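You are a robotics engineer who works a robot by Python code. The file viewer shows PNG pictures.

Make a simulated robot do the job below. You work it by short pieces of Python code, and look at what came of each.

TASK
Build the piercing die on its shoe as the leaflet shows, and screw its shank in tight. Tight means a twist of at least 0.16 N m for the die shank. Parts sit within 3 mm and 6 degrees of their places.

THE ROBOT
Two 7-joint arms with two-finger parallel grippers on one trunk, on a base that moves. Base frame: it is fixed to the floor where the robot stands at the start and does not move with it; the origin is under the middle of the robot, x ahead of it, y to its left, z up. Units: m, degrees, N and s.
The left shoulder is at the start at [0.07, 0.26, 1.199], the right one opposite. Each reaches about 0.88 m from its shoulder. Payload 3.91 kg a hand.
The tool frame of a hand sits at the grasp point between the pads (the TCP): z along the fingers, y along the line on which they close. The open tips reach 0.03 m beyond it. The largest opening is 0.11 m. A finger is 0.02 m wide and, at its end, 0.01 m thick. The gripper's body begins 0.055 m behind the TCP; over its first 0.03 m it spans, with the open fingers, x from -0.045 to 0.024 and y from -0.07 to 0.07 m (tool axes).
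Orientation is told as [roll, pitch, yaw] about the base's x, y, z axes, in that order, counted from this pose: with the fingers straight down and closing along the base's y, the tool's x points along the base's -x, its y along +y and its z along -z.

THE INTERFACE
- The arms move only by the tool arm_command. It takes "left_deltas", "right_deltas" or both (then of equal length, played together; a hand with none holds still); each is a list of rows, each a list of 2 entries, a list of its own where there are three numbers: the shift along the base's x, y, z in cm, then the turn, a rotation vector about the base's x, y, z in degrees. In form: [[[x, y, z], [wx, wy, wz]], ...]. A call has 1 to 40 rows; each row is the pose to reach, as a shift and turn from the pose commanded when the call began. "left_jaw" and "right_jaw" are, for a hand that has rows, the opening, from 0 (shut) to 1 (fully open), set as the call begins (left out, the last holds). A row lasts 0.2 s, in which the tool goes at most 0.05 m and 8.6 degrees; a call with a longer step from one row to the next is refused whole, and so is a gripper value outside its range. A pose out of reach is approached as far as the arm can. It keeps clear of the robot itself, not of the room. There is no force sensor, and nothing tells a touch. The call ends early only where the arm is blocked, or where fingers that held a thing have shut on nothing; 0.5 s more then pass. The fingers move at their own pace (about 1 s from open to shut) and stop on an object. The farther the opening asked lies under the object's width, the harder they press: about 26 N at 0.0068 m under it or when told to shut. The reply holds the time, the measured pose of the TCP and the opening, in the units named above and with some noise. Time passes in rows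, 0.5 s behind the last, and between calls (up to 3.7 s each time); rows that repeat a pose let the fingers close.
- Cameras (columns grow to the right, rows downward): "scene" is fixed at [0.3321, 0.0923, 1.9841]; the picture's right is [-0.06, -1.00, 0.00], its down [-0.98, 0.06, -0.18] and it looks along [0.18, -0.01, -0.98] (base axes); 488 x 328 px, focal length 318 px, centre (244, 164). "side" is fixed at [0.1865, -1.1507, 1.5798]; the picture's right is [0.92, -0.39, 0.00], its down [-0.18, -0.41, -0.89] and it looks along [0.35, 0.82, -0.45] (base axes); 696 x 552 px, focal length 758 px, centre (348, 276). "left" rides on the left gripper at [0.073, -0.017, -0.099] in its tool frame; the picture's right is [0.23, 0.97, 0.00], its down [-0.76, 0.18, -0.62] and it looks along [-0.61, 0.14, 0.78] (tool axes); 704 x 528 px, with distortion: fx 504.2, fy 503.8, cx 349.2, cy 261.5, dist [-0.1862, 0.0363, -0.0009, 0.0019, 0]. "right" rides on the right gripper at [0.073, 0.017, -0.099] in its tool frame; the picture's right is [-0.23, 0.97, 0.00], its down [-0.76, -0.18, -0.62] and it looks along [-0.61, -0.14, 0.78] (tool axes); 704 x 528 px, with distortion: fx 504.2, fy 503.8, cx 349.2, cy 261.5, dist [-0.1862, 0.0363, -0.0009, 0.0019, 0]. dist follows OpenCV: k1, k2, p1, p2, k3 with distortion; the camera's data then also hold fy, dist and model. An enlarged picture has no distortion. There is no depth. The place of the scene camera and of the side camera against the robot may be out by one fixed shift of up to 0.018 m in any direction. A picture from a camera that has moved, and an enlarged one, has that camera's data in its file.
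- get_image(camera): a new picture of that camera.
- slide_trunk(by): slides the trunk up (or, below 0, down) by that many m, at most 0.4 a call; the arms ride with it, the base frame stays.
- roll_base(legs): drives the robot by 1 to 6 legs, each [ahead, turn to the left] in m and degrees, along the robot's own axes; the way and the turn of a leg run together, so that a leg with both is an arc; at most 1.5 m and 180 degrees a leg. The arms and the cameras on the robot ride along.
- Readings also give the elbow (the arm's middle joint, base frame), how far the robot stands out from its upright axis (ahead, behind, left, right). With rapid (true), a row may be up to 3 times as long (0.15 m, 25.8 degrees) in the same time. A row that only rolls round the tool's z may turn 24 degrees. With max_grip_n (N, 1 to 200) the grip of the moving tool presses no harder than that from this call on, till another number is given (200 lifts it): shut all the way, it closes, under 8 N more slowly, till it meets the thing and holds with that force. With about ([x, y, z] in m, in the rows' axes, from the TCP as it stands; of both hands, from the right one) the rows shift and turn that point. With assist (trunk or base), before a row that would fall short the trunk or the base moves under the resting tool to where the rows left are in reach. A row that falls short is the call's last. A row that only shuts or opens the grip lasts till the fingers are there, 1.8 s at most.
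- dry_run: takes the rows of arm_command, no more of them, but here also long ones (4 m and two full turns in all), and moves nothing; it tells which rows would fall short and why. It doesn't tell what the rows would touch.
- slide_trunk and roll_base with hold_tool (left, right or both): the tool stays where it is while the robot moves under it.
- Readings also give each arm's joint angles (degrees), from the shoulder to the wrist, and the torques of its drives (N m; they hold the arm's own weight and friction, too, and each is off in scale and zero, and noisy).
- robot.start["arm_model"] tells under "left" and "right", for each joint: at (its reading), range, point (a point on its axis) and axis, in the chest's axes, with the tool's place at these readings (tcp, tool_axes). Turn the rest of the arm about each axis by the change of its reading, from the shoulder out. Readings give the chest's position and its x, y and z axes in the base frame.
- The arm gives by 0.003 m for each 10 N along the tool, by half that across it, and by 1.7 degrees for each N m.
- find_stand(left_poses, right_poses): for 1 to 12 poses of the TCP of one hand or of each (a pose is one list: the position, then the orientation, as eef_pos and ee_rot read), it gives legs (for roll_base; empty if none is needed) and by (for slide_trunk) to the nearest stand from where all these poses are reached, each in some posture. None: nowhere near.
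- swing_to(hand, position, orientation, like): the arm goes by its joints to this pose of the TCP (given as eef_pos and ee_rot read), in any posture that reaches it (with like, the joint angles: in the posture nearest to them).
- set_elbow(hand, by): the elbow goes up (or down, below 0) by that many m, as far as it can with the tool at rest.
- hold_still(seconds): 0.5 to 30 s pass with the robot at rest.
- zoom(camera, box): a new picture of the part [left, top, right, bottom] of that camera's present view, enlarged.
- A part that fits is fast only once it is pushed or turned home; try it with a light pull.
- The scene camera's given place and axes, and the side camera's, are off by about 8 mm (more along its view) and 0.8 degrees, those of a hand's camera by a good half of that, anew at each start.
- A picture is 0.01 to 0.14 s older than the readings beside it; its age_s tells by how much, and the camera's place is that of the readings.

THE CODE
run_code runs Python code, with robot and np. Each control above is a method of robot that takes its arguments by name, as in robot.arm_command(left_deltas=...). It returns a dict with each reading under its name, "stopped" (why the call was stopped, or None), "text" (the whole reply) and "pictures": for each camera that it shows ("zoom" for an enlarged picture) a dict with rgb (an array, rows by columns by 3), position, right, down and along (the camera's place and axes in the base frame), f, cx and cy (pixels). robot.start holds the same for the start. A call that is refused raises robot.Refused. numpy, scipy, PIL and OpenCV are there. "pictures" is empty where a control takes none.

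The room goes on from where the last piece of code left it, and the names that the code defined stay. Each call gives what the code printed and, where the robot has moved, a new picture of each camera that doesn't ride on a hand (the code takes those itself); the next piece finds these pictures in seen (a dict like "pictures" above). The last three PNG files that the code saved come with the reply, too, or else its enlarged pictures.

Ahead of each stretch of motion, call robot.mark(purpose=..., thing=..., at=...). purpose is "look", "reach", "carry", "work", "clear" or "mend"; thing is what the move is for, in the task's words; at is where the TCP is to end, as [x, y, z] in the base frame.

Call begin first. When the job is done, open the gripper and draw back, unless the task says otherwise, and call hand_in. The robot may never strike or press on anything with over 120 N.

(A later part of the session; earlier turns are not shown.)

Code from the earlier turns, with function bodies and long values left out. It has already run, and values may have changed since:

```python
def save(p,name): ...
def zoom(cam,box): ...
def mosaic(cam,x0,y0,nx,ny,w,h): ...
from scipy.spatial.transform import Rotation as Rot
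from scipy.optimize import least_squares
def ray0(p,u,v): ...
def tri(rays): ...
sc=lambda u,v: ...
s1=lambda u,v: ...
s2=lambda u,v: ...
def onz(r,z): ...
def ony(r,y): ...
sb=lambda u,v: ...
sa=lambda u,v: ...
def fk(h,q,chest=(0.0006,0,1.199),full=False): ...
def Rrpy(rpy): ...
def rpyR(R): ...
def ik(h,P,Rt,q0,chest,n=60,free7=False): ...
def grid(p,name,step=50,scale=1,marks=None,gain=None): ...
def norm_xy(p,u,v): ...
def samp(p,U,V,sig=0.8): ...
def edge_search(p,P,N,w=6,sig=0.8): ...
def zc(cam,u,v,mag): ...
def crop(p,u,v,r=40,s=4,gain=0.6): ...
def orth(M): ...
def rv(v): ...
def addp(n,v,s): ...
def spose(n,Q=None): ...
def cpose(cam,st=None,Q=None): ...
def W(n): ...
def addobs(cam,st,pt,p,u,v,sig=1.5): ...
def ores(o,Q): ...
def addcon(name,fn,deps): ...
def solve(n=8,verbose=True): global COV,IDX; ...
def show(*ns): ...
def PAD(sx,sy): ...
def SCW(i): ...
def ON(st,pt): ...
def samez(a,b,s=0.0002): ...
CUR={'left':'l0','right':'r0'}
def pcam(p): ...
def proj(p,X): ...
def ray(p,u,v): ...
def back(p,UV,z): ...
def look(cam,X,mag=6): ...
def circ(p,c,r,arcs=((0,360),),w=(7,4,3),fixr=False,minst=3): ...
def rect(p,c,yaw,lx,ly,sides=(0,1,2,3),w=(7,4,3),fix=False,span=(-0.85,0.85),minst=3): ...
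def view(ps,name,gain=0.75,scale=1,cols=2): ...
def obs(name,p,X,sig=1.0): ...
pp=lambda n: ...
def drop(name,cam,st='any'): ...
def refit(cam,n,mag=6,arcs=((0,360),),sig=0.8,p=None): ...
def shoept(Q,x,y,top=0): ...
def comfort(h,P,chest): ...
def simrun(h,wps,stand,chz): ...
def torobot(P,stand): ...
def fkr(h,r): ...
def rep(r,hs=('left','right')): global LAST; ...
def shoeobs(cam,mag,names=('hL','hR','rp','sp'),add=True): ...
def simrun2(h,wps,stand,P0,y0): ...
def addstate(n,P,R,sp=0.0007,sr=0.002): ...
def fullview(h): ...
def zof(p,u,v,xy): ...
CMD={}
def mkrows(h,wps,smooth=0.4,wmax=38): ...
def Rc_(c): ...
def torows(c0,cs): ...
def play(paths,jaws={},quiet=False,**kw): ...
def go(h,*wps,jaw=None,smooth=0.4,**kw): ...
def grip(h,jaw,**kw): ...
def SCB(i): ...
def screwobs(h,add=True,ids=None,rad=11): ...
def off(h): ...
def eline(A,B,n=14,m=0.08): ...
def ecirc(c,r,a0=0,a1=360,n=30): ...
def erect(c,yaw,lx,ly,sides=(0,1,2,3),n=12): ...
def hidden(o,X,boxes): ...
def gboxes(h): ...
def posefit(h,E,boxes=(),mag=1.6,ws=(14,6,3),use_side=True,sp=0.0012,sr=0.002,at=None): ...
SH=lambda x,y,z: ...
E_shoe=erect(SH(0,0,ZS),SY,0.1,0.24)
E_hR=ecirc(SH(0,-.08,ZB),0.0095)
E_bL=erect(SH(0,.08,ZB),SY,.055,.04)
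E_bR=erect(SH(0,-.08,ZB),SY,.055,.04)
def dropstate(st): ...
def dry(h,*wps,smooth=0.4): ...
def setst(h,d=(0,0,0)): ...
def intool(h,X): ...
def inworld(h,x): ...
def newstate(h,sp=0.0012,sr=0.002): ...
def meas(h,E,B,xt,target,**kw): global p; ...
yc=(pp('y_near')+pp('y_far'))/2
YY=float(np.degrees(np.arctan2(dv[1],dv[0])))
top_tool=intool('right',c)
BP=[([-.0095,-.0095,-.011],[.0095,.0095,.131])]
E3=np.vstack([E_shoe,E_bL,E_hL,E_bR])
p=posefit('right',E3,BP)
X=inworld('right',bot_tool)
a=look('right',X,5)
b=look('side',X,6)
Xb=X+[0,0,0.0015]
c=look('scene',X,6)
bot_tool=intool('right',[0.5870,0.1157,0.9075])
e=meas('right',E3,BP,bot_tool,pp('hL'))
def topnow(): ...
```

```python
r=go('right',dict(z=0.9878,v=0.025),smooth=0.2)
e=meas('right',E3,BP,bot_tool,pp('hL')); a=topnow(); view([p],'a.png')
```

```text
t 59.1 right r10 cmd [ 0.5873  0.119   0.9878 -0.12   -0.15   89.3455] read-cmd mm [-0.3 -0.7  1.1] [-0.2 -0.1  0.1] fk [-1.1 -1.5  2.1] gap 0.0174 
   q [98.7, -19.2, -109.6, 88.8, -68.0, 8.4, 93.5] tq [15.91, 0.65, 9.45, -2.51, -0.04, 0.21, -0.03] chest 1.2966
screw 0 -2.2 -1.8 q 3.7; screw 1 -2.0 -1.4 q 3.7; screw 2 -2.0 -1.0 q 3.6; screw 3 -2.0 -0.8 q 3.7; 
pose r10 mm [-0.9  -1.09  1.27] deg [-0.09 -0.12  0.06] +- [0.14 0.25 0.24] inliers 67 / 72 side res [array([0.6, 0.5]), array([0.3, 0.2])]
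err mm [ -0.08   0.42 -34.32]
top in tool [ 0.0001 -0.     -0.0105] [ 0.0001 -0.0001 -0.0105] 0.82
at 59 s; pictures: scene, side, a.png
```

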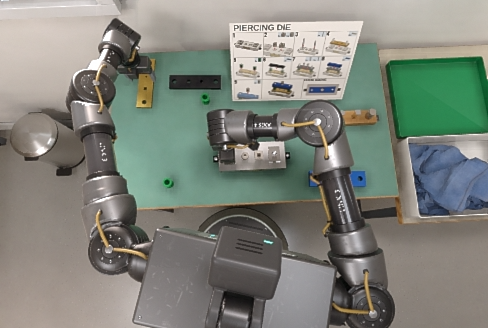

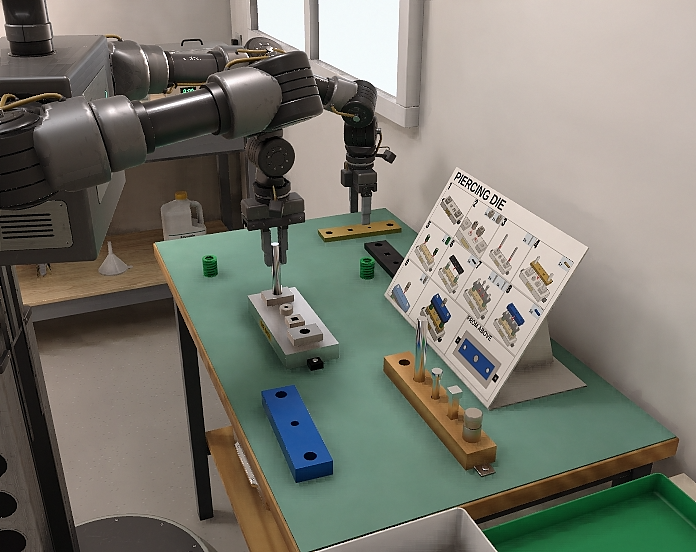

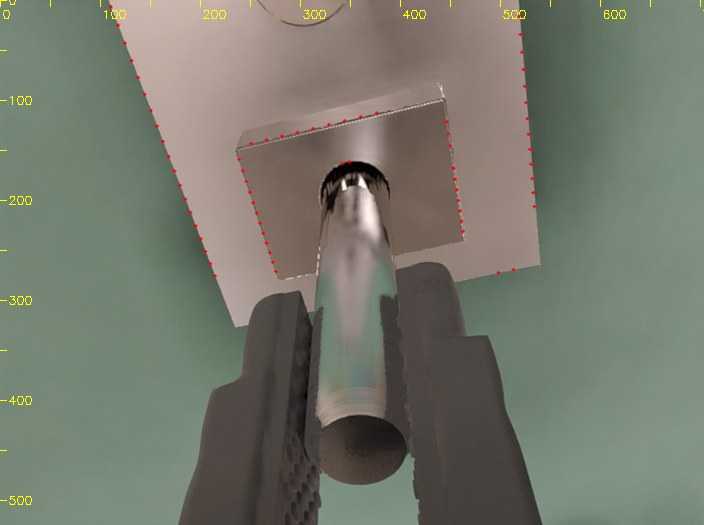

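```python
r=go('right',dict(d=[0.0002,-0.0003,-0.0048],v=0.03),smooth=0.1)
robot.mark(purpose='clear',thing='first guide pillar',at=[0.5875,0.06,0.987])
r=grip('right',0.038)
t=pp('p2'); robot.mark(purpose='reach',thing='second guide pillar',at=[t[0],t[1],0.984])
r=go('right',dict(d=[0,-0.06,0.005],v=0.15),dict(p=[t[0],t[1]+0.075,0.99]),dict(p=[t[0],t[1]+0.02,0.984],v=0.12),dict(p=[t[0],t[1]+0.0013,0.984],v=0.04))
screwobs('right'); p=posefit('right',np.vstack([E_shoe,E_bR,E_hR]),mag=1.0)
p0=look('right',t,2); c,r_,qq=circ(p0,t,0.0075,w=(14,6,3)); print(intool('right',c),c,t,r_,qq)
def pillar_top(X):
    a=look('scene',X);b=look('side',X); ca=circ(a,X,0.0075,w=(6,3,2));cb=circ(b,X,0.0075,w=(8,4,2))
    Y,e=tri([ray(a,*proj(a,ca[0])[0]),ray(b,*proj(b,cb[0])[0])]); print('pillar top',Y,np.round(e,4),ca[1:],cb[1:]); return Y,a,b
TL,a,b=pillar_top(np.r_[pp('hL')[:2],0.9952]); print(pp('hL'))
view([p,p0,a,b],'a.png')
```

```text
t 59.7 right r11 cmd [ 0.5875  0.1187  0.983  -0.12   -0.15   89.3455] read-cmd mm [-2.2 -0.3  1.4] [-0.2 -0.1 -0. ] fk [-1.8 -1.1  2.5] gap 0.0174 
   q [98.1, -19.3, -109.9, 88.6, -67.9, 7.9, 93.5] tq [14.0, 0.22, 7.76, -0.45, 0.23, 0.33, 0.11] chest 1.2968
t 60.5 right r12 cmd [ 0.5875  0.1187  0.983  -0.12   -0.15   89.3455] read-cmd mm [-0.9  0.  -0.8] [-0.1  0.3 -0. ] fk [-1.8 -0.9  0.6] gap 0.0375 
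   q [97.9, -19.4, -110.1, 88.2, -67.8, 8.2, 93.2] tq [14.84, 1.13, 8.22, -1.89, -0.16, 0.3, -0.03] chest 1.2967
t 64.1 right r13 cmd [ 0.7135 -0.2372  0.984  -0.12   -0.15   89.3455] read-cmd mm [-1.3 -1.3 -1.4] [0.1 0.3 0.1] fk [-0.6 -1.7 -0.9] gap 0.0375 
   q [100.0, 14.7, -124.5, 73.3, -61.7, 18.1, 45.6] tq [21.23, -1.53, 6.23, -3.39, -0.18, 0.19, 0.0] chest 1.2945
screw 0 0.4 2.6 q 4.0; screw 1 6.6 3.0 q 0.6; screw 2 0.4 2.0 q 3.7; screw 3 0.4 1.6 q 3.7; 
pose r13 mm [-0.47 -0.95 -0.84] deg [ 0.01  0.02 -0.02] +- [0.52 0.83 0.51] inliers 0 / 0 side res [array([ 0.1, -0.7]), array([-0., -0.])]
[ 0.0001 -0.0008 -0.0109] [ 0.7138 -0.2383  0.9941] [ 0.7135 -0.2385  0.9941] 0.007514737652830168 0.958904109589041
pillar top [0.5872 0.1174 0.9953] [0.0002 0.0002] (np.float64(0.008019431476634004), 0.8625) (np.float64(0.007516723605561474), 0.9863013698630136)
[0.5871 0.1174 0.8939]
at 64 s; pictures: scene, side, a.png
```

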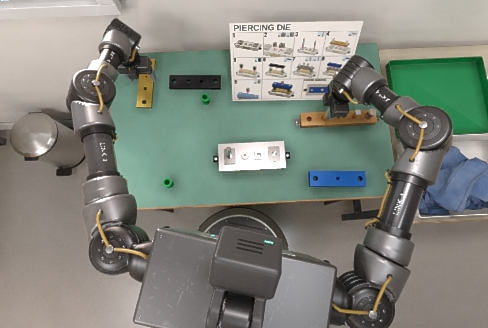

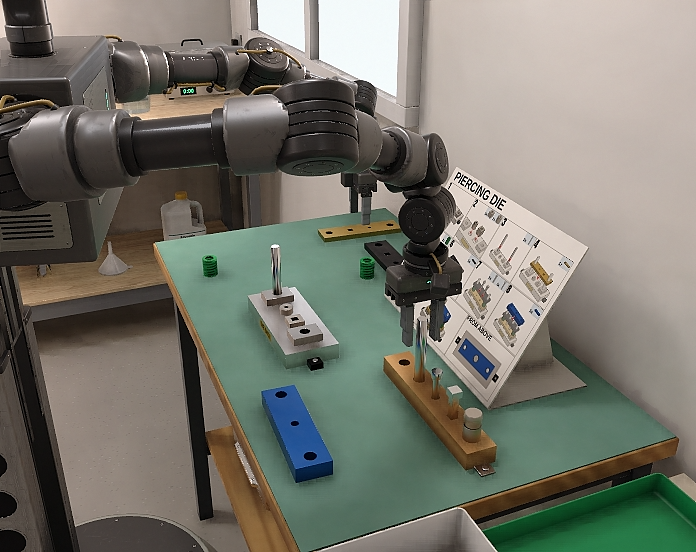

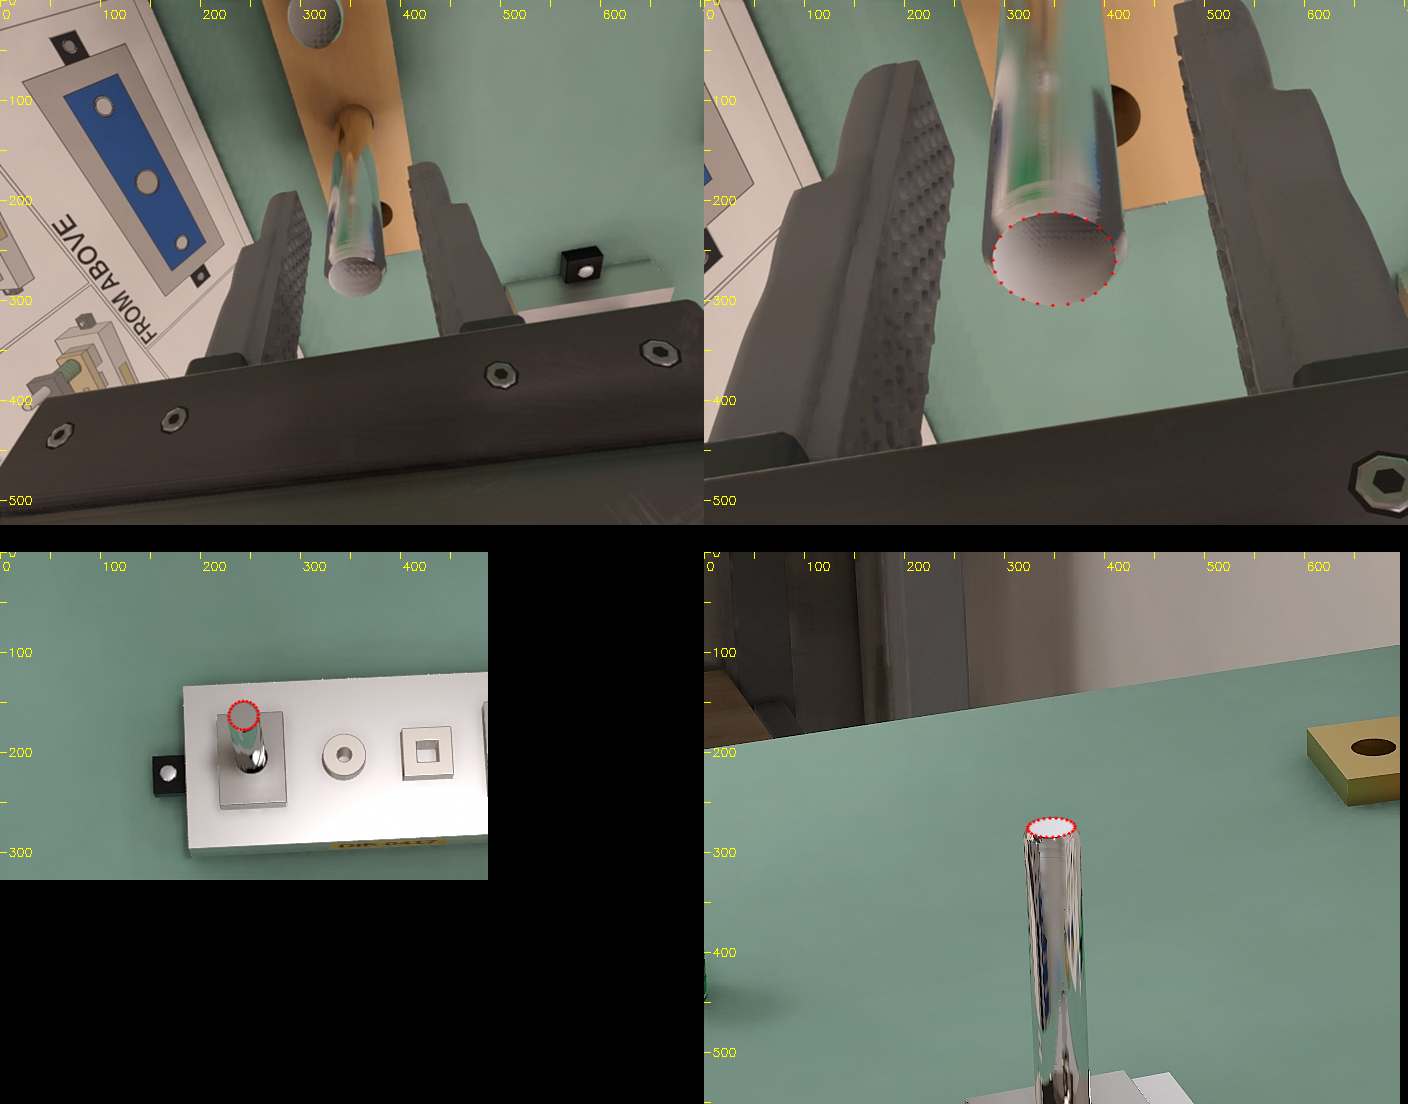

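```python
r=go('right',dict(d=[0.0006,0,0],v=0.02),jaw=0,smooth=0.0)
print(r['right_finger_gap'])
if r['right_finger_gap']>0.0185: r=grip('right',0)
screwobs('right'); p=posefit('right',np.vstack([E_shoe,E_bR,E_hR]),mag=1.0)
t=pp('p2'); p0=look('right',t,2); c,r_,qq=circ(p0,t,0.0075,w=(14,6,3)); top_tool=intool('right',c); print(top_tool,qq)
bot_tool=top_tool+[0,0,0.140]
t=pp('hR'); robot.mark(purpose='carry',thing='second guide pillar',at=[t[0],t[1],0.984]); t=t+[0.0004,0.0012,0]
r=go('right',dict(z=1.022,v=0.07),dict(d=[-0.025,0.035,0.022],v=0.15),dict(p=[t[0]+0.02,t[1]-0.03,1.046]),dict(p=[t[0],t[1],1.04],v=0.08),dict(z=1.028,v=0.03))
screwobs('right'); E4=np.vstack([E_shoe,E_bR,E_hR,E_bL])
p=posefit('right',E4,BP)
def pillar_bottom(hole):
    X=inworld('right',bot_tool); a=look('right',X,5); b=look('side',X,6); Xb=X+[0,0,0.0015]
    ca=circ(a,Xb,0.00875,((205,335),),fixr=True,w=(14,8,5,3));ha=circ(a,hole,0.0095,((190,350),),fixr=True,w=(4,3)); cb=circ(b,Xb,0.00875,((190,320),),fixr=True,w=(4,3))
    print('pred',X,'hand',ca,'hole',ha,'side',cb,hole); return ca[0]-[0,0,0.0015],a,b
Xb,a,b=pillar_bottom(pp('hR'))
view([p,a,b,topnow()],'a.png')
```

```text
t 64.9 right r14 cmd [ 0.7141 -0.2372  0.984  -0.12   -0.15   89.3455] read-cmd mm [-1.6 -0.8  0. ] [0.1 0.3 0.1] fk [-1.2 -2.5  0. ] gap 0.0178 
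   q [100.1, 14.7, -124.6, 73.2, -61.8, 18.2, 45.5] tq [20.95, -1.73, 6.5, -3.57, -0.13, 0.22, -0.02] chest 1.2945
0.0178
screw 0 -1.8 -0.2 q 4.1; screw 1 1.6 4.4 q 0.6; screw 2 -1.6 -1.2 q 4.0; screw 3 -1.8 -1.2 q 3.8; 
pose r14 mm [-0.86 -1.27  0.12] deg [-0.    0.02 -0.03] +- [0.52 0.83 0.51] inliers 0 / 0 side res [array([ 0.2, -0.6]), array([-0.1,  0.4])]
[-0.     -0.     -0.0099] 0.8489827856025038
t 68.1 right r15 cmd [ 0.5857 -0.0414  1.028  -0.12   -0.15   89.3455] read-cmd mm [ 0.2 -2.1  1.4] [0.1 0.3 0.1] fk [-0.4 -3.1  1.6] gap 0.0177 
   q [104.2, 5.3, -109.5, 109.1, -68.4, 7.7, 88.2] tq [18.26, 0.17, 8.91, -1.42, -0.05, 0.12, 0.01] chest 1.2942
screw 0 1.0 -3.8 q 4.0; screw 1 1.0 -3.8 q 3.9; screw 2 1.0 -4.6 q 4.0; screw 3 1.0 -5.0 q 3.7; 
pose r15 mm [-0.1  -2.67  1.78] deg [-0.02  0.22 -0.01] +- [0.14 0.28 0.24] inliers 108 / 117 side res [array([-0.3,  0.6]), array([-0.4,  0.2])]
pred [ 0.5855 -0.0444  0.8997] hand (array([ 0.5859, -0.0446,  0.9012]), np.float64(0.00875), 0.475) hole (array([ 0.5853, -0.0426,  0.8939]), np.float64(0.0095), 0.8787878787878788) side (array([ 0.586 , -0.0445,  0.9012]), np.float64(0.00875), 0.7026627218934911) [ 0.5853 -0.0426  0.8939]
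top in tool [-0.     -0.     -0.0099] [-0.     -0.     -0.0099] 0.72
at 68 s; pictures: scene, side, a.png
```

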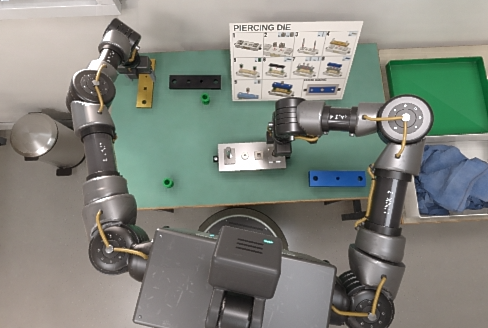

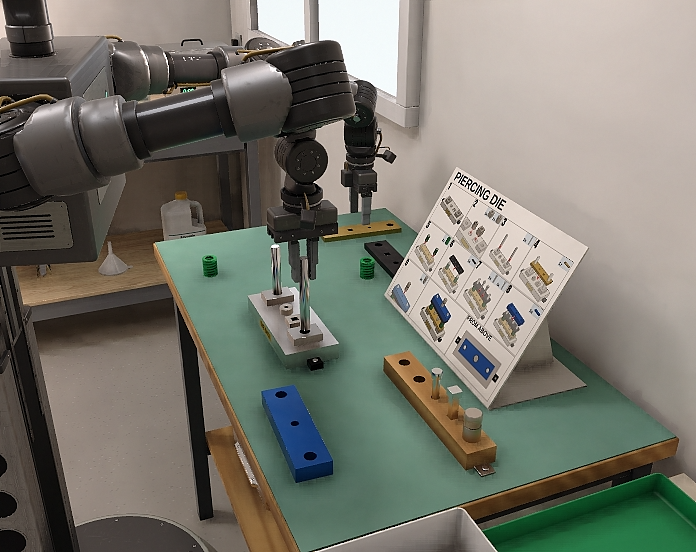

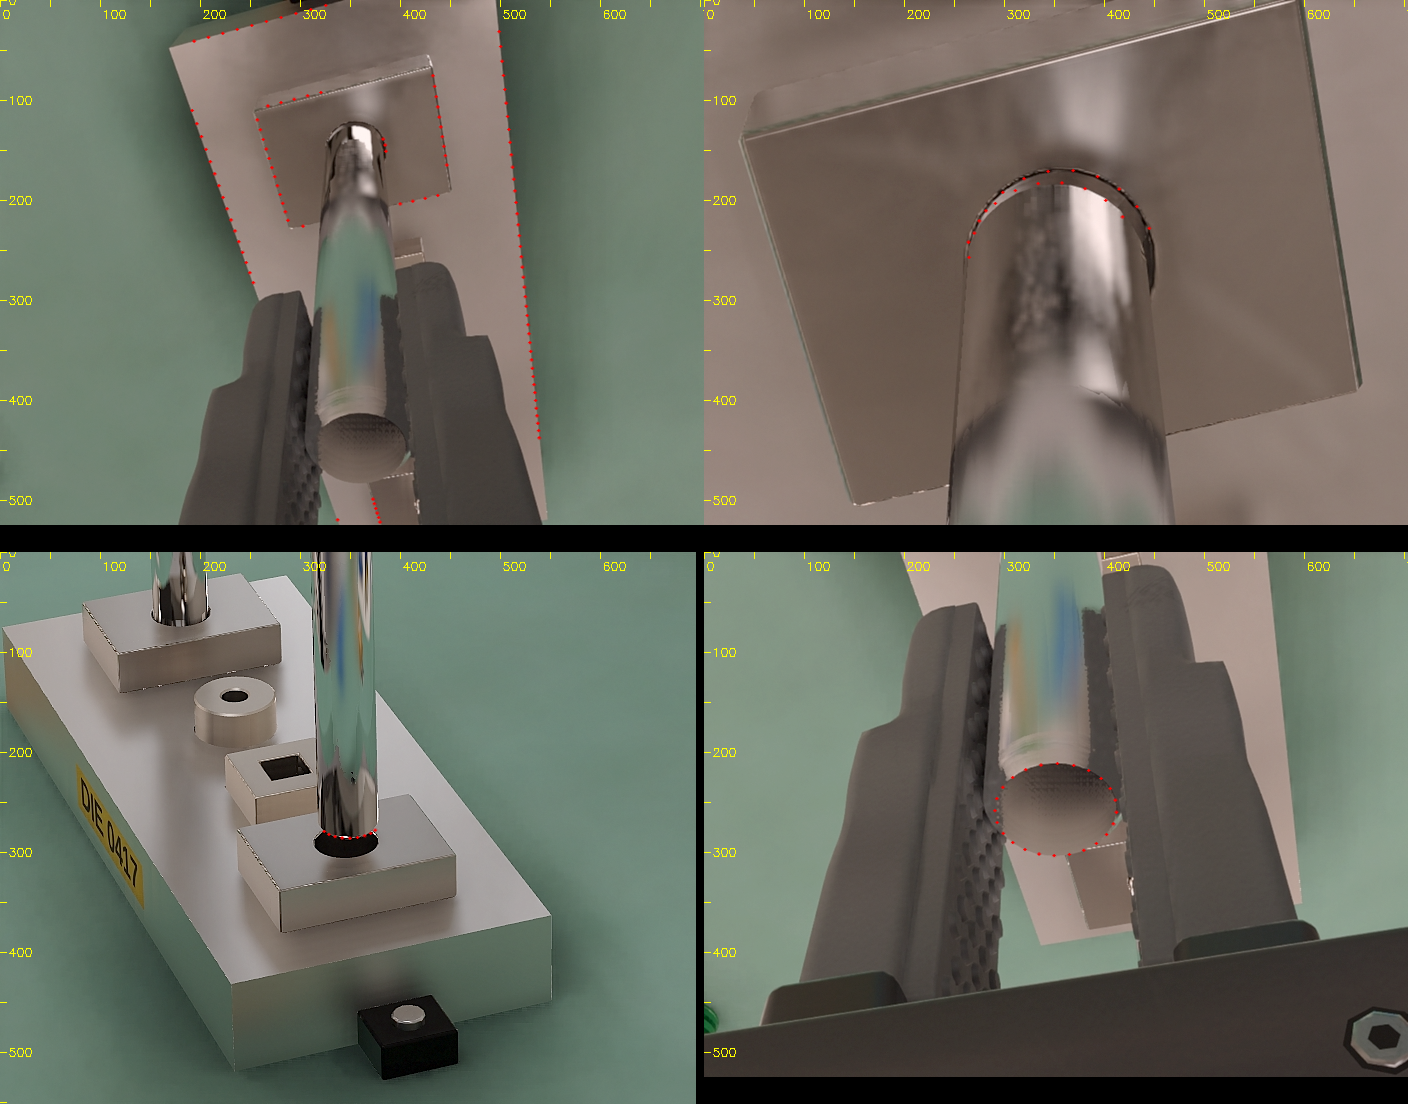

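```python
bot_tool=intool('right',Xb)
def align(h,fn,e,dzs,tol):
    for dz in dzs:
        if abs(e[:2]).max()<tol: break
        go(h,dict(d=[-e[0],-e[1],-dz],v=0.02),smooth=0.05); e=fn()
    return e,abs(e[:2]).max()<tol
fn=lambda:meas('right',E4,BP,bot_tool,pp('hR'))
e,ok=align('right',fn,Xb-pp('hR'),(0.003,0.001),0.0007)
if ok:
    r=go('right',dict(d=[-e[0],-e[1],-0.002],v=0.02),dict(z=1.015,v=0.025),dict(z=0.990,v=0.04),dict(z=0.9795,v=0.02),smooth=0.2)
    e=fn(); print('top',inworld('right',top_tool))
view([p,look('side',pp('hR')+[0,0,0.05]),topnow()],'a.png')
```

```text
t 68.8 right r16 cmd [ 0.5852 -0.0395  1.025  -0.12   -0.15   89.3455] read-cmd mm [-0.3 -2.4  1. ] [0.1 0.3 0.1] fk [ 1.9 -1.5  1.9] gap 0.0177 
   q [103.8, 4.9, -109.7, 108.8, -68.3, 7.2, 88.3] tq [17.78, -0.28, 8.39, -1.85, -0.09, 0.16, -0.04] chest 1.295
screw 0 0.4 -1.6 q 3.8; screw 1 0.4 -1.6 q 3.9; screw 2 0.4 -2.4 q 3.7; screw 3 0.4 -2.6 q 3.6; 
pose r16 mm [ 0.21 -2.    1.11] deg [-0.01  0.17 -0.02] +- [0.14 0.27 0.24] inliers 106 / 117 side res [array([-0.2,  0.4]), array([-0.3,  0.1])]
err mm [0.42 0.7  2.17]
t 70.7 right r17 cmd [ 0.5847 -0.0402  0.9795 -0.12   -0.15   89.3455] read-cmd mm [ 0.3 -1.8  5.7] [ 0.  -0.   0.1] fk [-0.4 -2.7  5.6] gap 0.0177 
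   q [98.9, 4.2, -112.3, 106.8, -67.0, 2.3, 86.7] tq [13.19, -1.39, 5.72, 0.35, 0.17, 0.64, -0.02] chest 1.295
screw 0 -1.0 -0.6 q 3.7; screw 1 -0.8 -0.6 q 3.9; screw 2 -1.2 -0.4 q 3.6; screw 3 -0.8 -0.2 q 3.8; 
pose r17 mm [-0.08 -1.97  5.49] deg [-0.08 -0.03 -0.08] +- [0.12 0.22 0.23] inliers 82 / 104 side res [array([0.3, 0.6]), array([-0. ,  0.6])]
err mm [  0.16  -0.13 -38.95]
top [ 0.5847 -0.0421  0.9949]
top in tool [-0.     -0.     -0.0099] [-0.     -0.     -0.0099] 0.81
at 71 s; pictures: scene, side, a.png
```

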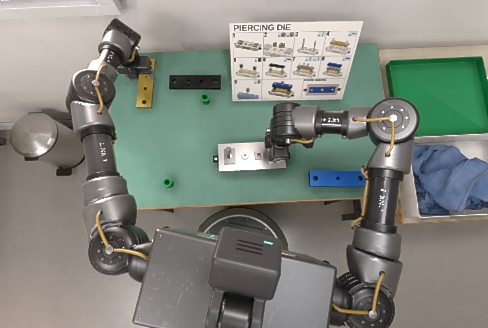

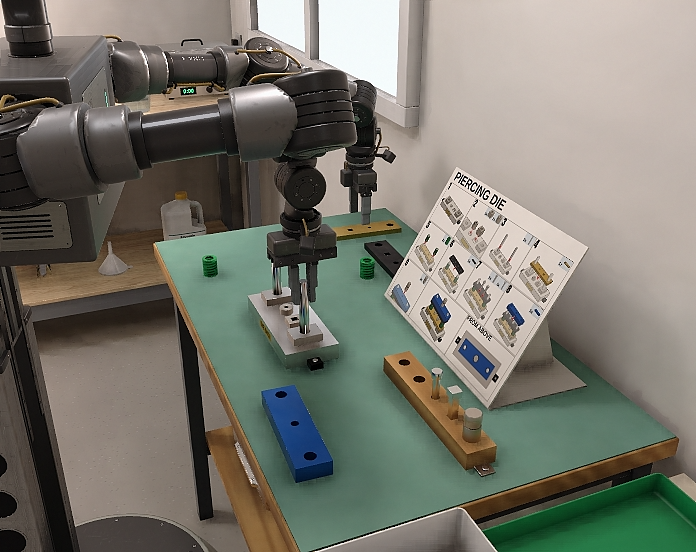

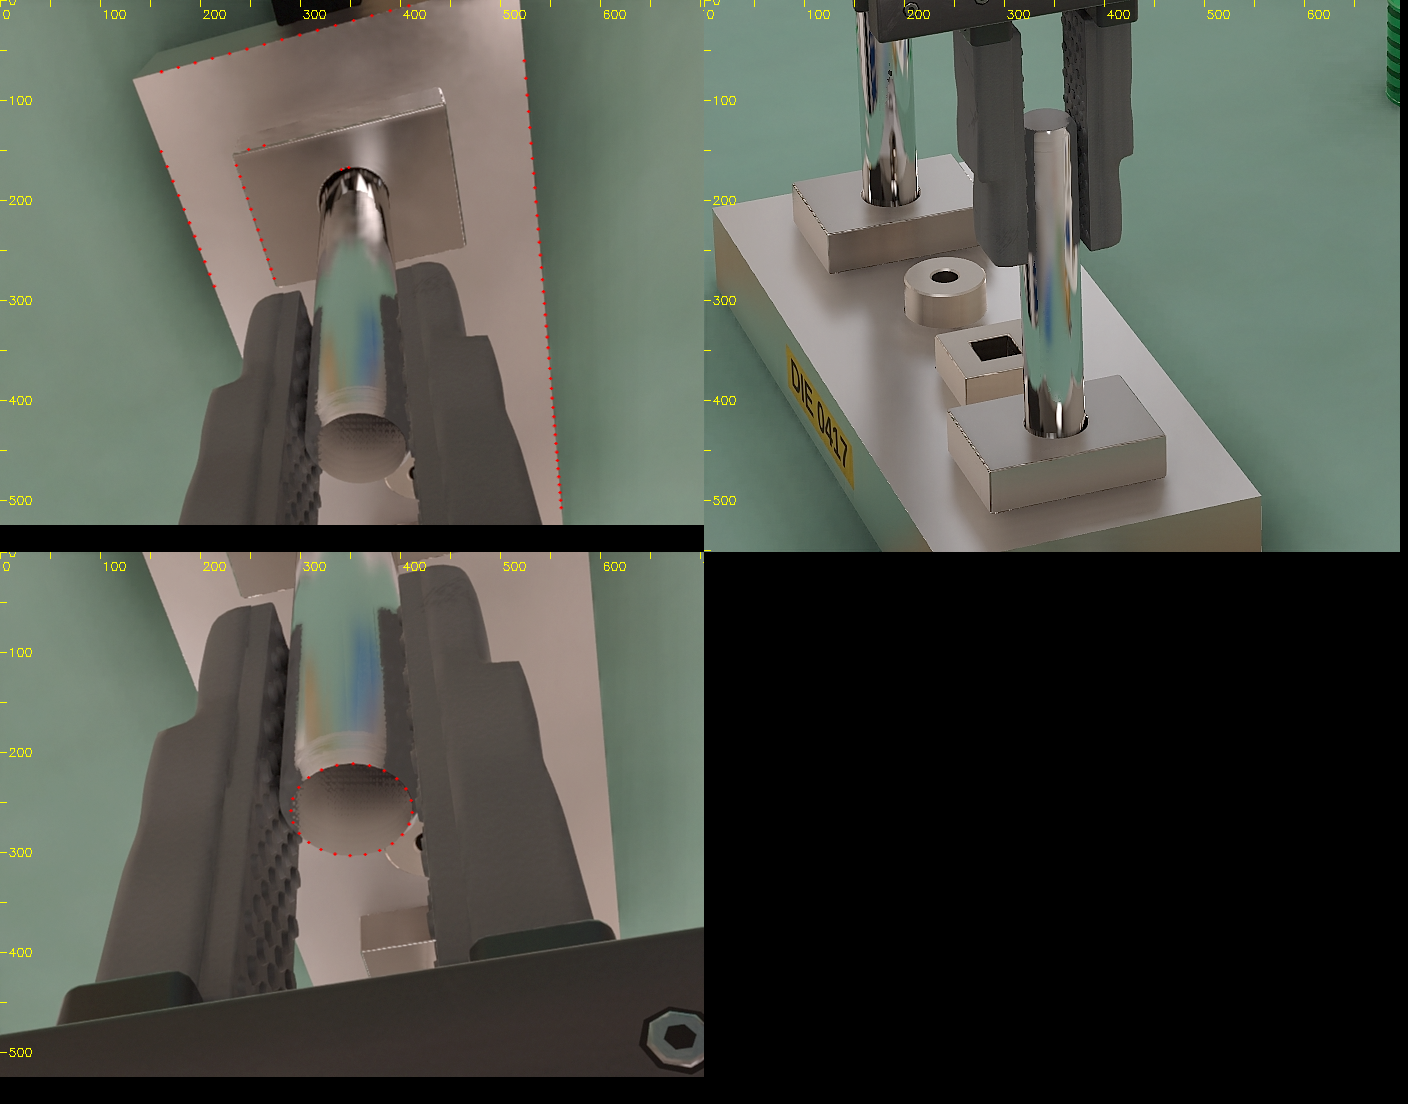

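```python
r=go('right',dict(d=[0.0003,-0.0002,0.004],v=0.03),smooth=0.05)
t=pp('pr'); robot.mark(purpose='clear',thing='second guide pillar',at=[t[0],t[1],1.05])
r=grip('right',0.038)
r=go('right',dict(d=[0,-0.055,0.015],v=0.15),dict(p=[t[0],t[1]+0.001,1.05]))
TL,a,b=pillar_top(np.r_[pp('hL')[:2],0.9952]); TR,a,b=pillar_top(np.r_[pp('hR')[:2],0.9952]); print(pp('hR'))
newstate('left')
kc=(pp('k_L')+pp('k_R'))/2; dv=pp('k_L')-pp('k_R'); KY=float(np.degrees(np.arctan2(dv[1],dv[0])))-90; print('black',kc,KY)
E_y=np.vstack([erect(yc,YY,0.2,0.055),ecirc(pp('y_near'),.009),ecirc(pp('y_far'),.009),ecirc(pp('y_rd'),.004,n=12)])
E_k=np.vstack([erect(kc,KY,0.055,0.2),ecirc(pp('k_L'),.0094),ecirc(pp('k_R'),.0094),ecirc(pp('k_rd'),.00625,n=16)])
p=posefit('left',E_y,mag=1.4,sp=0.002)
print(rect(p,yc,YY,0.2,0.055,sides=(1,2,3),span=(-0.9,0.9),w=(3,2)),circ(p,pp('y_near'),0.009),circ(p,pp('y_rd'),0.004),rect(p,pp('y_sq'),YY,0.013,0.013))
view([p,a,b],'a.png')
```

```text
t 71.1 right r18 cmd [ 0.585  -0.0404  0.9835 -0.12   -0.15   89.3455] read-cmd mm [ 0.4 -1.5  1.7] [-0.1  0.2  0.1] fk [ 0.2 -1.5  2.2] gap 0.0177 
   q [99.0, 4.1, -112.2, 106.6, -67.0, 2.6, 86.6] tq [16.38, -0.29, 7.53, -0.6, -0.01, 0.27, 0.07] chest 1.2947
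t 71.9 right r19 cmd [ 0.585  -0.0404  0.9835 -0.12   -0.15   89.3455] read-cmd mm [-1.  -2.1  1.2] [-0.1  0.3  0.1] fk [-0.2 -2.3  0.6] gap 0.0377 
   q [98.8, 4.1, -112.3, 106.7, -67.0, 2.4, 86.8] tq [17.18, 0.08, 7.86, -0.96, -0.13, 0.23, 0.01] chest 1.2951
t 74.4 right r20 cmd [ 0.7131 -0.2924  1.05   -0.12   -0.15   89.3455] read-cmd mm [-1.6  0.3 -0.7] [ 0.1  0.1 -0. ] fk [-2.  -0.8 -0.2] gap 0.0377 
   q [106.6, 19.6, -124.7, 72.4, -66.7, 23.4, 38.2] tq [20.54, -2.41, 6.66, -4.37, -0.12, 0.15, 0.01] chest 1.2954
pillar top [0.5872 0.1174 0.9953] [0.0002 0.0002] (np.float64(0.008019201837717252), 0.8625) (np.float64(0.0075135897964504015), 0.9726027397260274)
pillar top [ 0.5854 -0.0429  0.9953] [0.0002 0.0002] (np.float64(0.008045073142358378), 0.8345771144278606) (np.float64(0.007537702343150299), 0.8082191780821918)
[ 0.5853 -0.0426  0.8939]
black [0.8965 0.2358 0.8633] -3.4495792479580274
pose l30 mm [-3.43  0.7  -3.09] deg [ 0.01  0.04 -0.01] +- [0.52 0.14 0.43] inliers 97 / 100 side res []
(array([0.9038, 0.4258, 0.8615]), -4.315554850142222, array([0.2   , 0.0552]), 0.8611111111111112) (array([0.8235, 0.4319, 0.8615]), np.float64(0.008841697135907297), 1.0) (array([0.926 , 0.4241, 0.8615]), np.float64(0.004045667236702911), 1.0) (array([0.8772, 0.4278, 0.8615]), -4.562123166797081, array([0.0119, 0.012 ]), 1.0)
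at 74 s; pictures: scene, side, a.png
```

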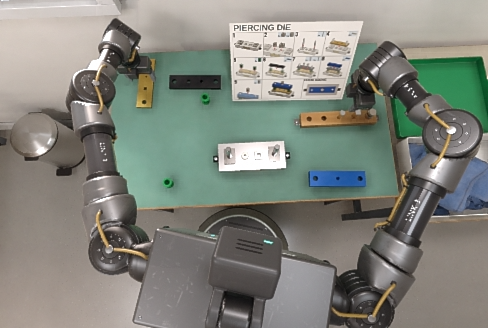

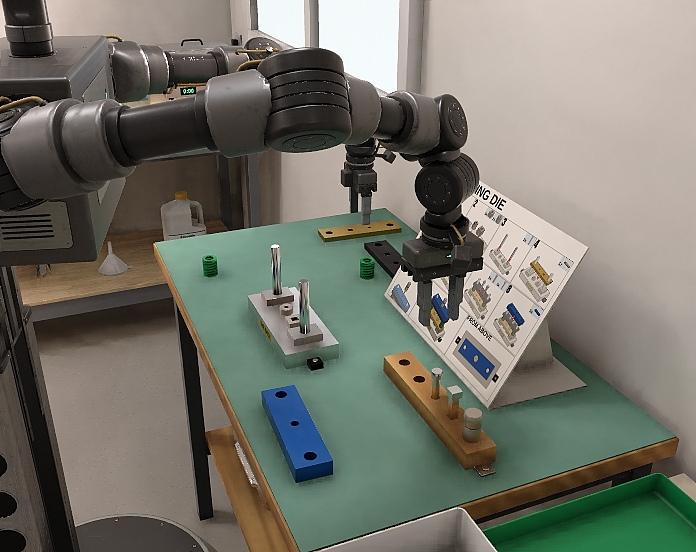

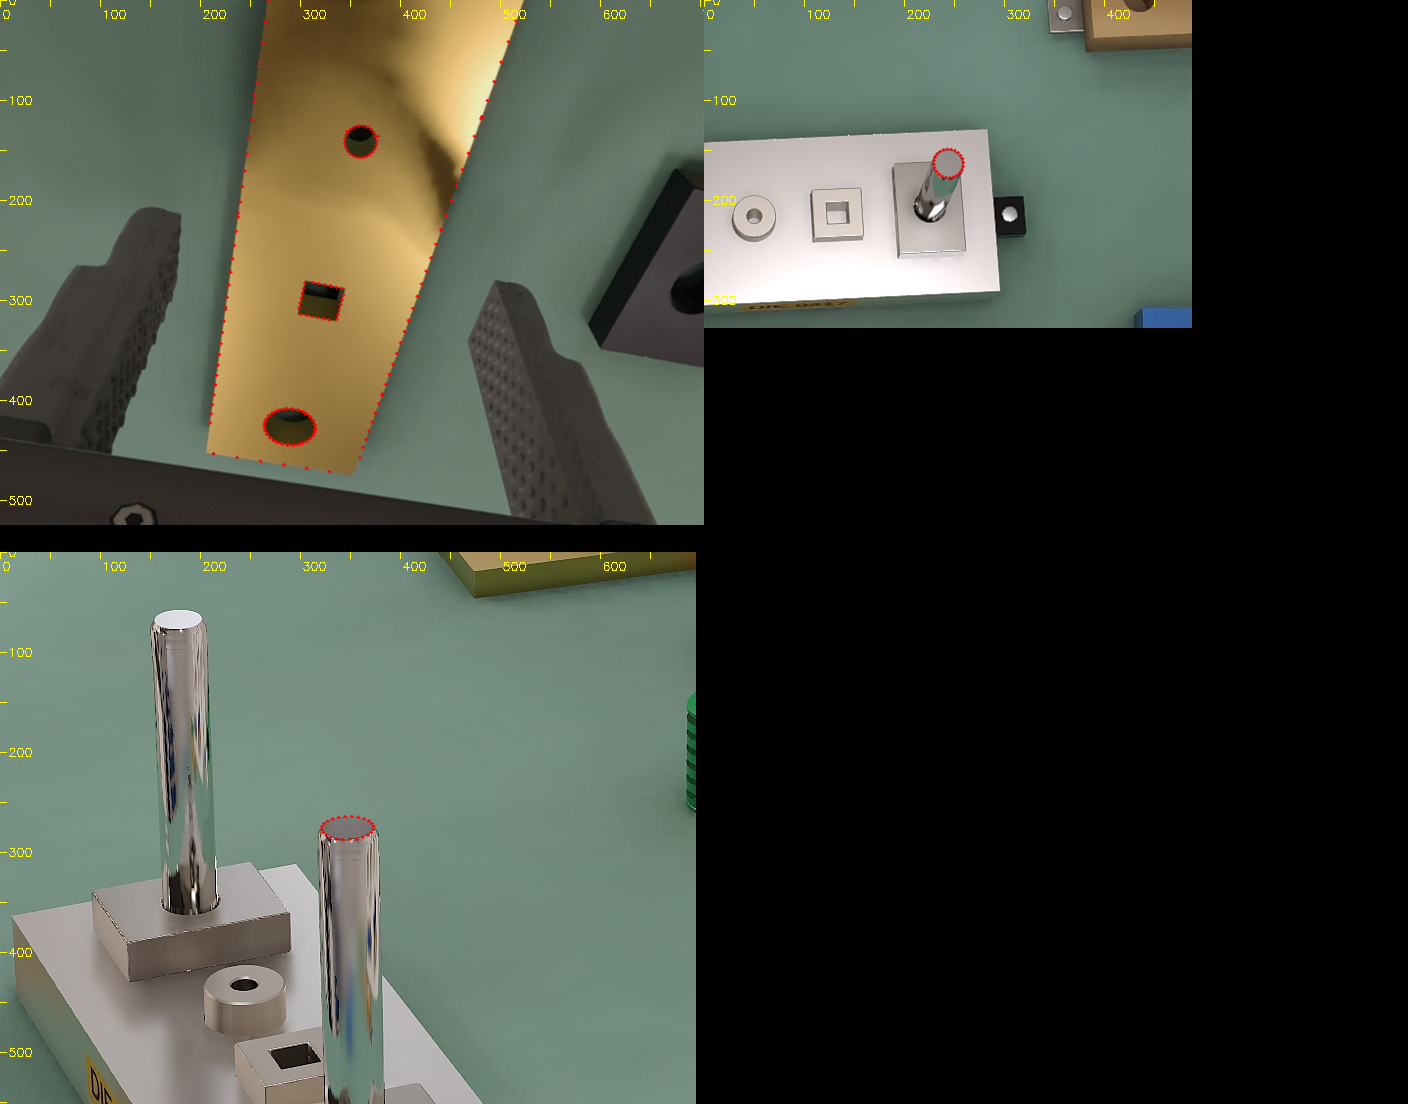

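```python
print(LAST['left_eef_pos'],CMD['left'])
Ry=rv([0,0,np.radians(YY)])
E_y=np.vstack([erect(yc,YY,0.2,0.056),ecirc(yc+Ry@[-.08,0,0],.009),ecirc(yc+Ry@[.08,0,0],.009),ecirc(yc+Ry@[.025,0,0],.004,n=12),erect(yc+Ry@[-.025,0,0],YY,.012,.012,n=5)])
p=posefit('left',E_y,mag=1.4,sp=0.002)
a=look('left',pp('y_near'),5); print(circ(a,pp('y_near'),0.009))
b=look('left',pp('k_L'),4); print(circ(b,pp('k_L'),0.0094),pp('k_L'))
c=look('scene',kc); print(rect(c,kc,KY,0.055,0.2),circ(c,pp('k_L'),0.0094),circ(c,pp('k_R'),0.0094),rect(c,pp('k_sq'),KY,.013,.013),circ(c,pp('k_rd'),0.006))
print(circ(p0,[0.7138,-0.2383,0.9941],0.0075))
s=look('side',TR-[0,0,0.02])
def cyl_edges(p,C,r,z0,z1,w=4):
    o=pcam(p)[0]; d=(np.array(C)-o)[:2]; D=np.linalg.norm(d); d/=D; n=np.array([-d[1],d[0]]); out=[]
    for sg in (1,-1):
        X=np.c_[np.tile(C[:2]+sg*r*n*np.sqrt(1-(r/D)**2)-d*r*r/D,(25,1)),np.linspace(z0,z1,25)]; U=proj(p,X); U2=proj(p,X+np.r_[n,0]*1e-3); T=U[-1]-U[0];N=np.array([T[1],-T[0]])/np.linalg.norm(T)
        Q,st=edge_search(p,U,np.tile(N,(25,1)),w); k=((U2-U)@N); out.append(np.median((((Q-U)@N)/k)[st>2]) if (st>2).any() else np.nan); p['mk']+=list(Q[::3])
    return 'lateral mm',(out[0]+out[1])/2,'radius',r*1000+(out[0]-out[1])/2
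print(cyl_edges(s,TR,0.009,0.95,0.985))
view([p,a,b,s],'a.png')
```

```text
[0.902, 0.4267, 0.9191] [   0.9031    0.4259    0.92      0.        0.     -184.3605]
pose l30 mm [-0.73  0.77 -0.45] deg [ 0.01  0.06 -0.02] +- [0.28 0.14 0.35] inliers 127 / 127 side res []
(array([0.8237, 0.4319, 0.8615]), np.float64(0.009139327949034617), 1.0)
(array([0.9014, 0.3162, 0.8633]), np.float64(0.009514996346944993), 0.7940476190476191) [0.9013 0.3156 0.8633]
(array([0.8964, 0.2356, 0.8633]), -3.3679702052438505, array([0.0555, 0.1999]), 1.0) (array([0.9014, 0.3161, 0.8633]), np.float64(0.00923478495963895), 0.7943672839506174) (array([0.8919, 0.156 , 0.8633]), np.float64(0.0093772690716488), 0.8080632716049383) (array([0.898 , 0.2611, 0.8633]), -3.4752736503777313, array([0.0132, 0.0129]), 1.0) (array([0.8951, 0.2109, 0.8632]), np.float64(0.006316318803209683), 0.8082191780821918)
(array([ 0.7133, -0.2385,  0.9941]), np.float64(0.007495971768792008), 0.8354552469135803)
('lateral mm', np.float64(0.4641011359936077), 'radius', np.float64(8.688577998627665))
at 74 s; pictures: a.png
```

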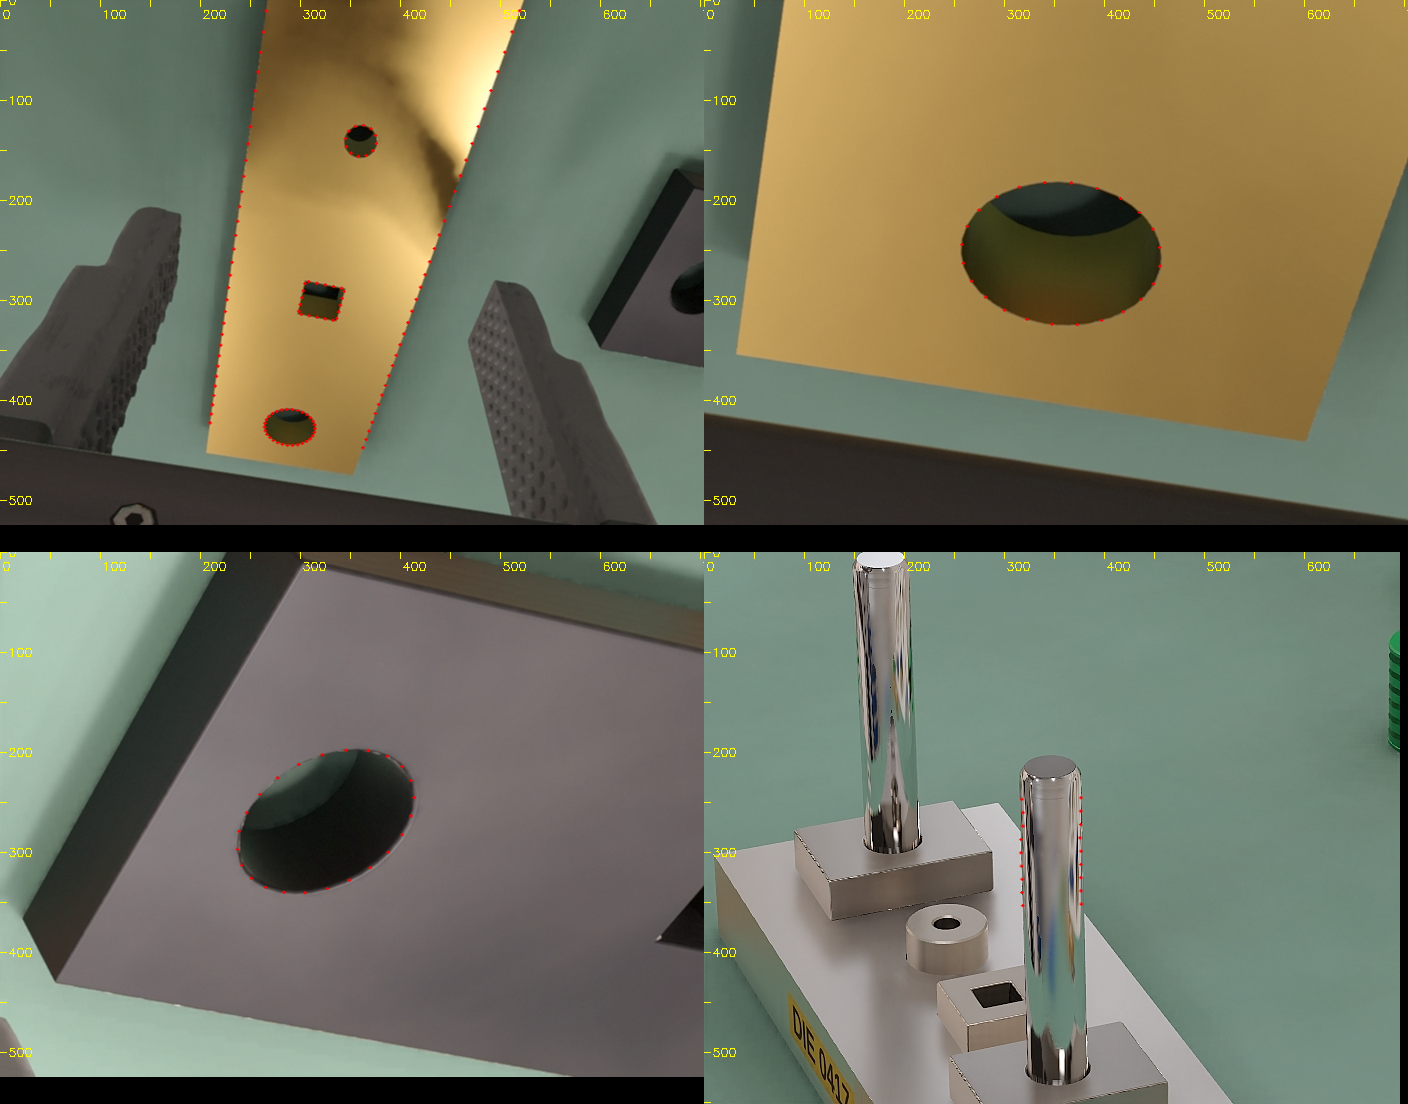

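```python
def objfit(pics,Eo,P0,Ro,h=None,sig=(.001,.001,.001,.01,.01,.01),ws=(10,5,3),wboxes=(),oboxes=(),quiet=False):
    v=np.zeros(6); sig=np.array(sig)
    def tf(v,E):
        R=rv(v[3:])@Ro; return E[:,:3]@R.T+P0+v[:3],E[:,3:]@R.T
    for w in ws:
        data=[]
        for p in pics:
            E=Eo[p['cam']] if isinstance(Eo,dict) else Eo
            X,T=tf(v,E); o=pcam(p)[0]; ok=~hidden(o,X,wboxes)
            Rr_=rv(v[3:])@Ro; ok&=~hidden((o-P0-v[:3])@Rr_,E[:,:3],oboxes)
            if h:
                P,R=spose(CUR[h]); ok&=~hidden((o-P)@R,(X-P)@R,gboxes(h)+([] if p['cam']==h else [([-.06,-.06,-.3],[.06,.06,-.11]),([.05,-.045,-.135],[.105,.045,-.08])]))
            ww=w if p['cam'] in('left','right') else max(2.5,w*0.5)
            U=proj(p,X[ok]);Tt=proj(p,X[ok]+1e-4*T[ok])-U;N=np.c_[Tt[:,1],-Tt[:,0]];N/=np.linalg.norm(N,axis=1)[:,None]
            Q,s=edge_search(p,U,N,ww);k=s>2.5; data.append((p,E[ok][k],Q[k],N[k]))
        res=lambda v:np.concatenate([((proj(p,tf(v,E)[0])-Q)*N).sum(1) for p,E,Q,N in data])
        wt=1
        for _ in range(5):
            sol=least_squares(lambda v:np.r_[v/sig,wt*res(v)/1.5],v,x_scale=1e-3);v=sol.x;rr=res(v);wt=1/np.sqrt(1+(rr/max(0.7,w/6))**2)
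    cnt=[]
    for p,E,Q,N in data:
        U=proj(p,tf(v,E)[0]);k=abs(((U-Q)*N).sum(1))<1.5;p['mk']=p.get('mk',[])+list(U[k]);cnt.append((p['cam'],int(k.sum()),len(k)))
    sd=np.sqrt(np.diag(np.linalg.inv(sol.jac.T@sol.jac)))
    if not quiet: print('obj d mm',(v[:3]*1000).round(2),'deg',np.degrees(v[3:]).round(2),'+-',(sd[:3]*1000).round(2),np.degrees(sd[3:]).round(2),cnt)
    return P0+v[:3],rv(v[3:])@Ro
def plateE(wd,ln,rh,rr=None,sq=None,rc=None):
    E=[erect([0,0,0],0,wd,ln),ecirc([0,.08,0],rh),ecirc([0,-.08,0],rh)]
    if rr: E+=[ecirc([0,.025,0],rr,n=16),erect([0,-.025,0],0,sq,sq,n=5)]
    if rc: E+=[ecirc([0,0,0],rc,n=24)]
    return np.vstack(E)
Rz=lambda a:rv([0,0,np.radians(a)])
EY=plateE(.056,.201,.00905,.004,.012)
def hview(h,mag=1.4):
    p=zc(h,352,264/mag,mag);p['st']=CUR[h];p['mk']=[];return p
def totool(h,P,R):
    Pt,Rt=spose(CUR[h]); return Rt.T@(P-Pt),Rt.T@R
def toworld(h,T):
    Pt,Rt=spose(CUR[h]); return Pt+Rt@T[0],Rt@T[1]
eul=lambda R:Rot.from_matrix(R).as_euler('xyz',degrees=True)
robot.mark(purpose='reach',thing='stripper plate (yellow)',at=[yc[0],yc[1],0.882])
r=go('left',dict(d=[0.0007,-0.0007,-0.02],v=0.08),dict(z=0.8822,v=0.04)); r=grip('left',0)
p=posefit('left',E_k,mag=1.0)
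a=hview('left'); Pw,Rw=objfit([a],EY,yc,Rz(YY-90),'left',sig=(.002,.002,.0005,.002,.002,.01)); TY=totool('left',Pw,Rw); print(TY[0],eul(Rw))
view([p,a,look('side',yc)],'a.png')
```

```text
t 76.2 left l31 cmd [   0.9038    0.4252    0.8822    0.        0.     -184.3605] read-cmd mm [-0.7  1.1  0.7] [-0.1  0.2 -0. ] fk [-0.9 -0.   0.8] gap 0.0749 
   q [83.1, 30.2, -127.8, 35.9, -58.1, 28.2, -63.3] tq [35.33, 0.51, 3.75, -2.79, 0.04, 0.09, 0.03] chest 1.2954
t 77.3 left l32 cmd [   0.9038    0.4252    0.8822    0.        0.     -184.3605] read-cmd mm [-0.9  0.2  1. ] [ 0.   0.2 -0. ] fk [-1.2  0.2  0.2] gap 0.0559 
   q [83.0, 30.1, -127.9, 35.7, -58.1, 28.3, -63.3] tq [35.79, 1.24, 5.47, -2.57, 0.36, 0.23, -0.11] chest 1.2954
pose l32 mm [-1.    0.66  0.46] deg [-0.02  0.01 -0.03] +- [0.46 0.5  0.56] inliers 61 / 61 side res []
obj d mm [ 0.09 -0.11  0.62] deg [-0.02 -0.03  0.05] +- [0.17 0.06 0.22] [0.11 0.11 0.09] [('left', 72, 72)]
[0.0004 0.     0.0206] [  0.0286  -0.0139 -94.314 ]
at 77 s; pictures: scene, side, a.png
```

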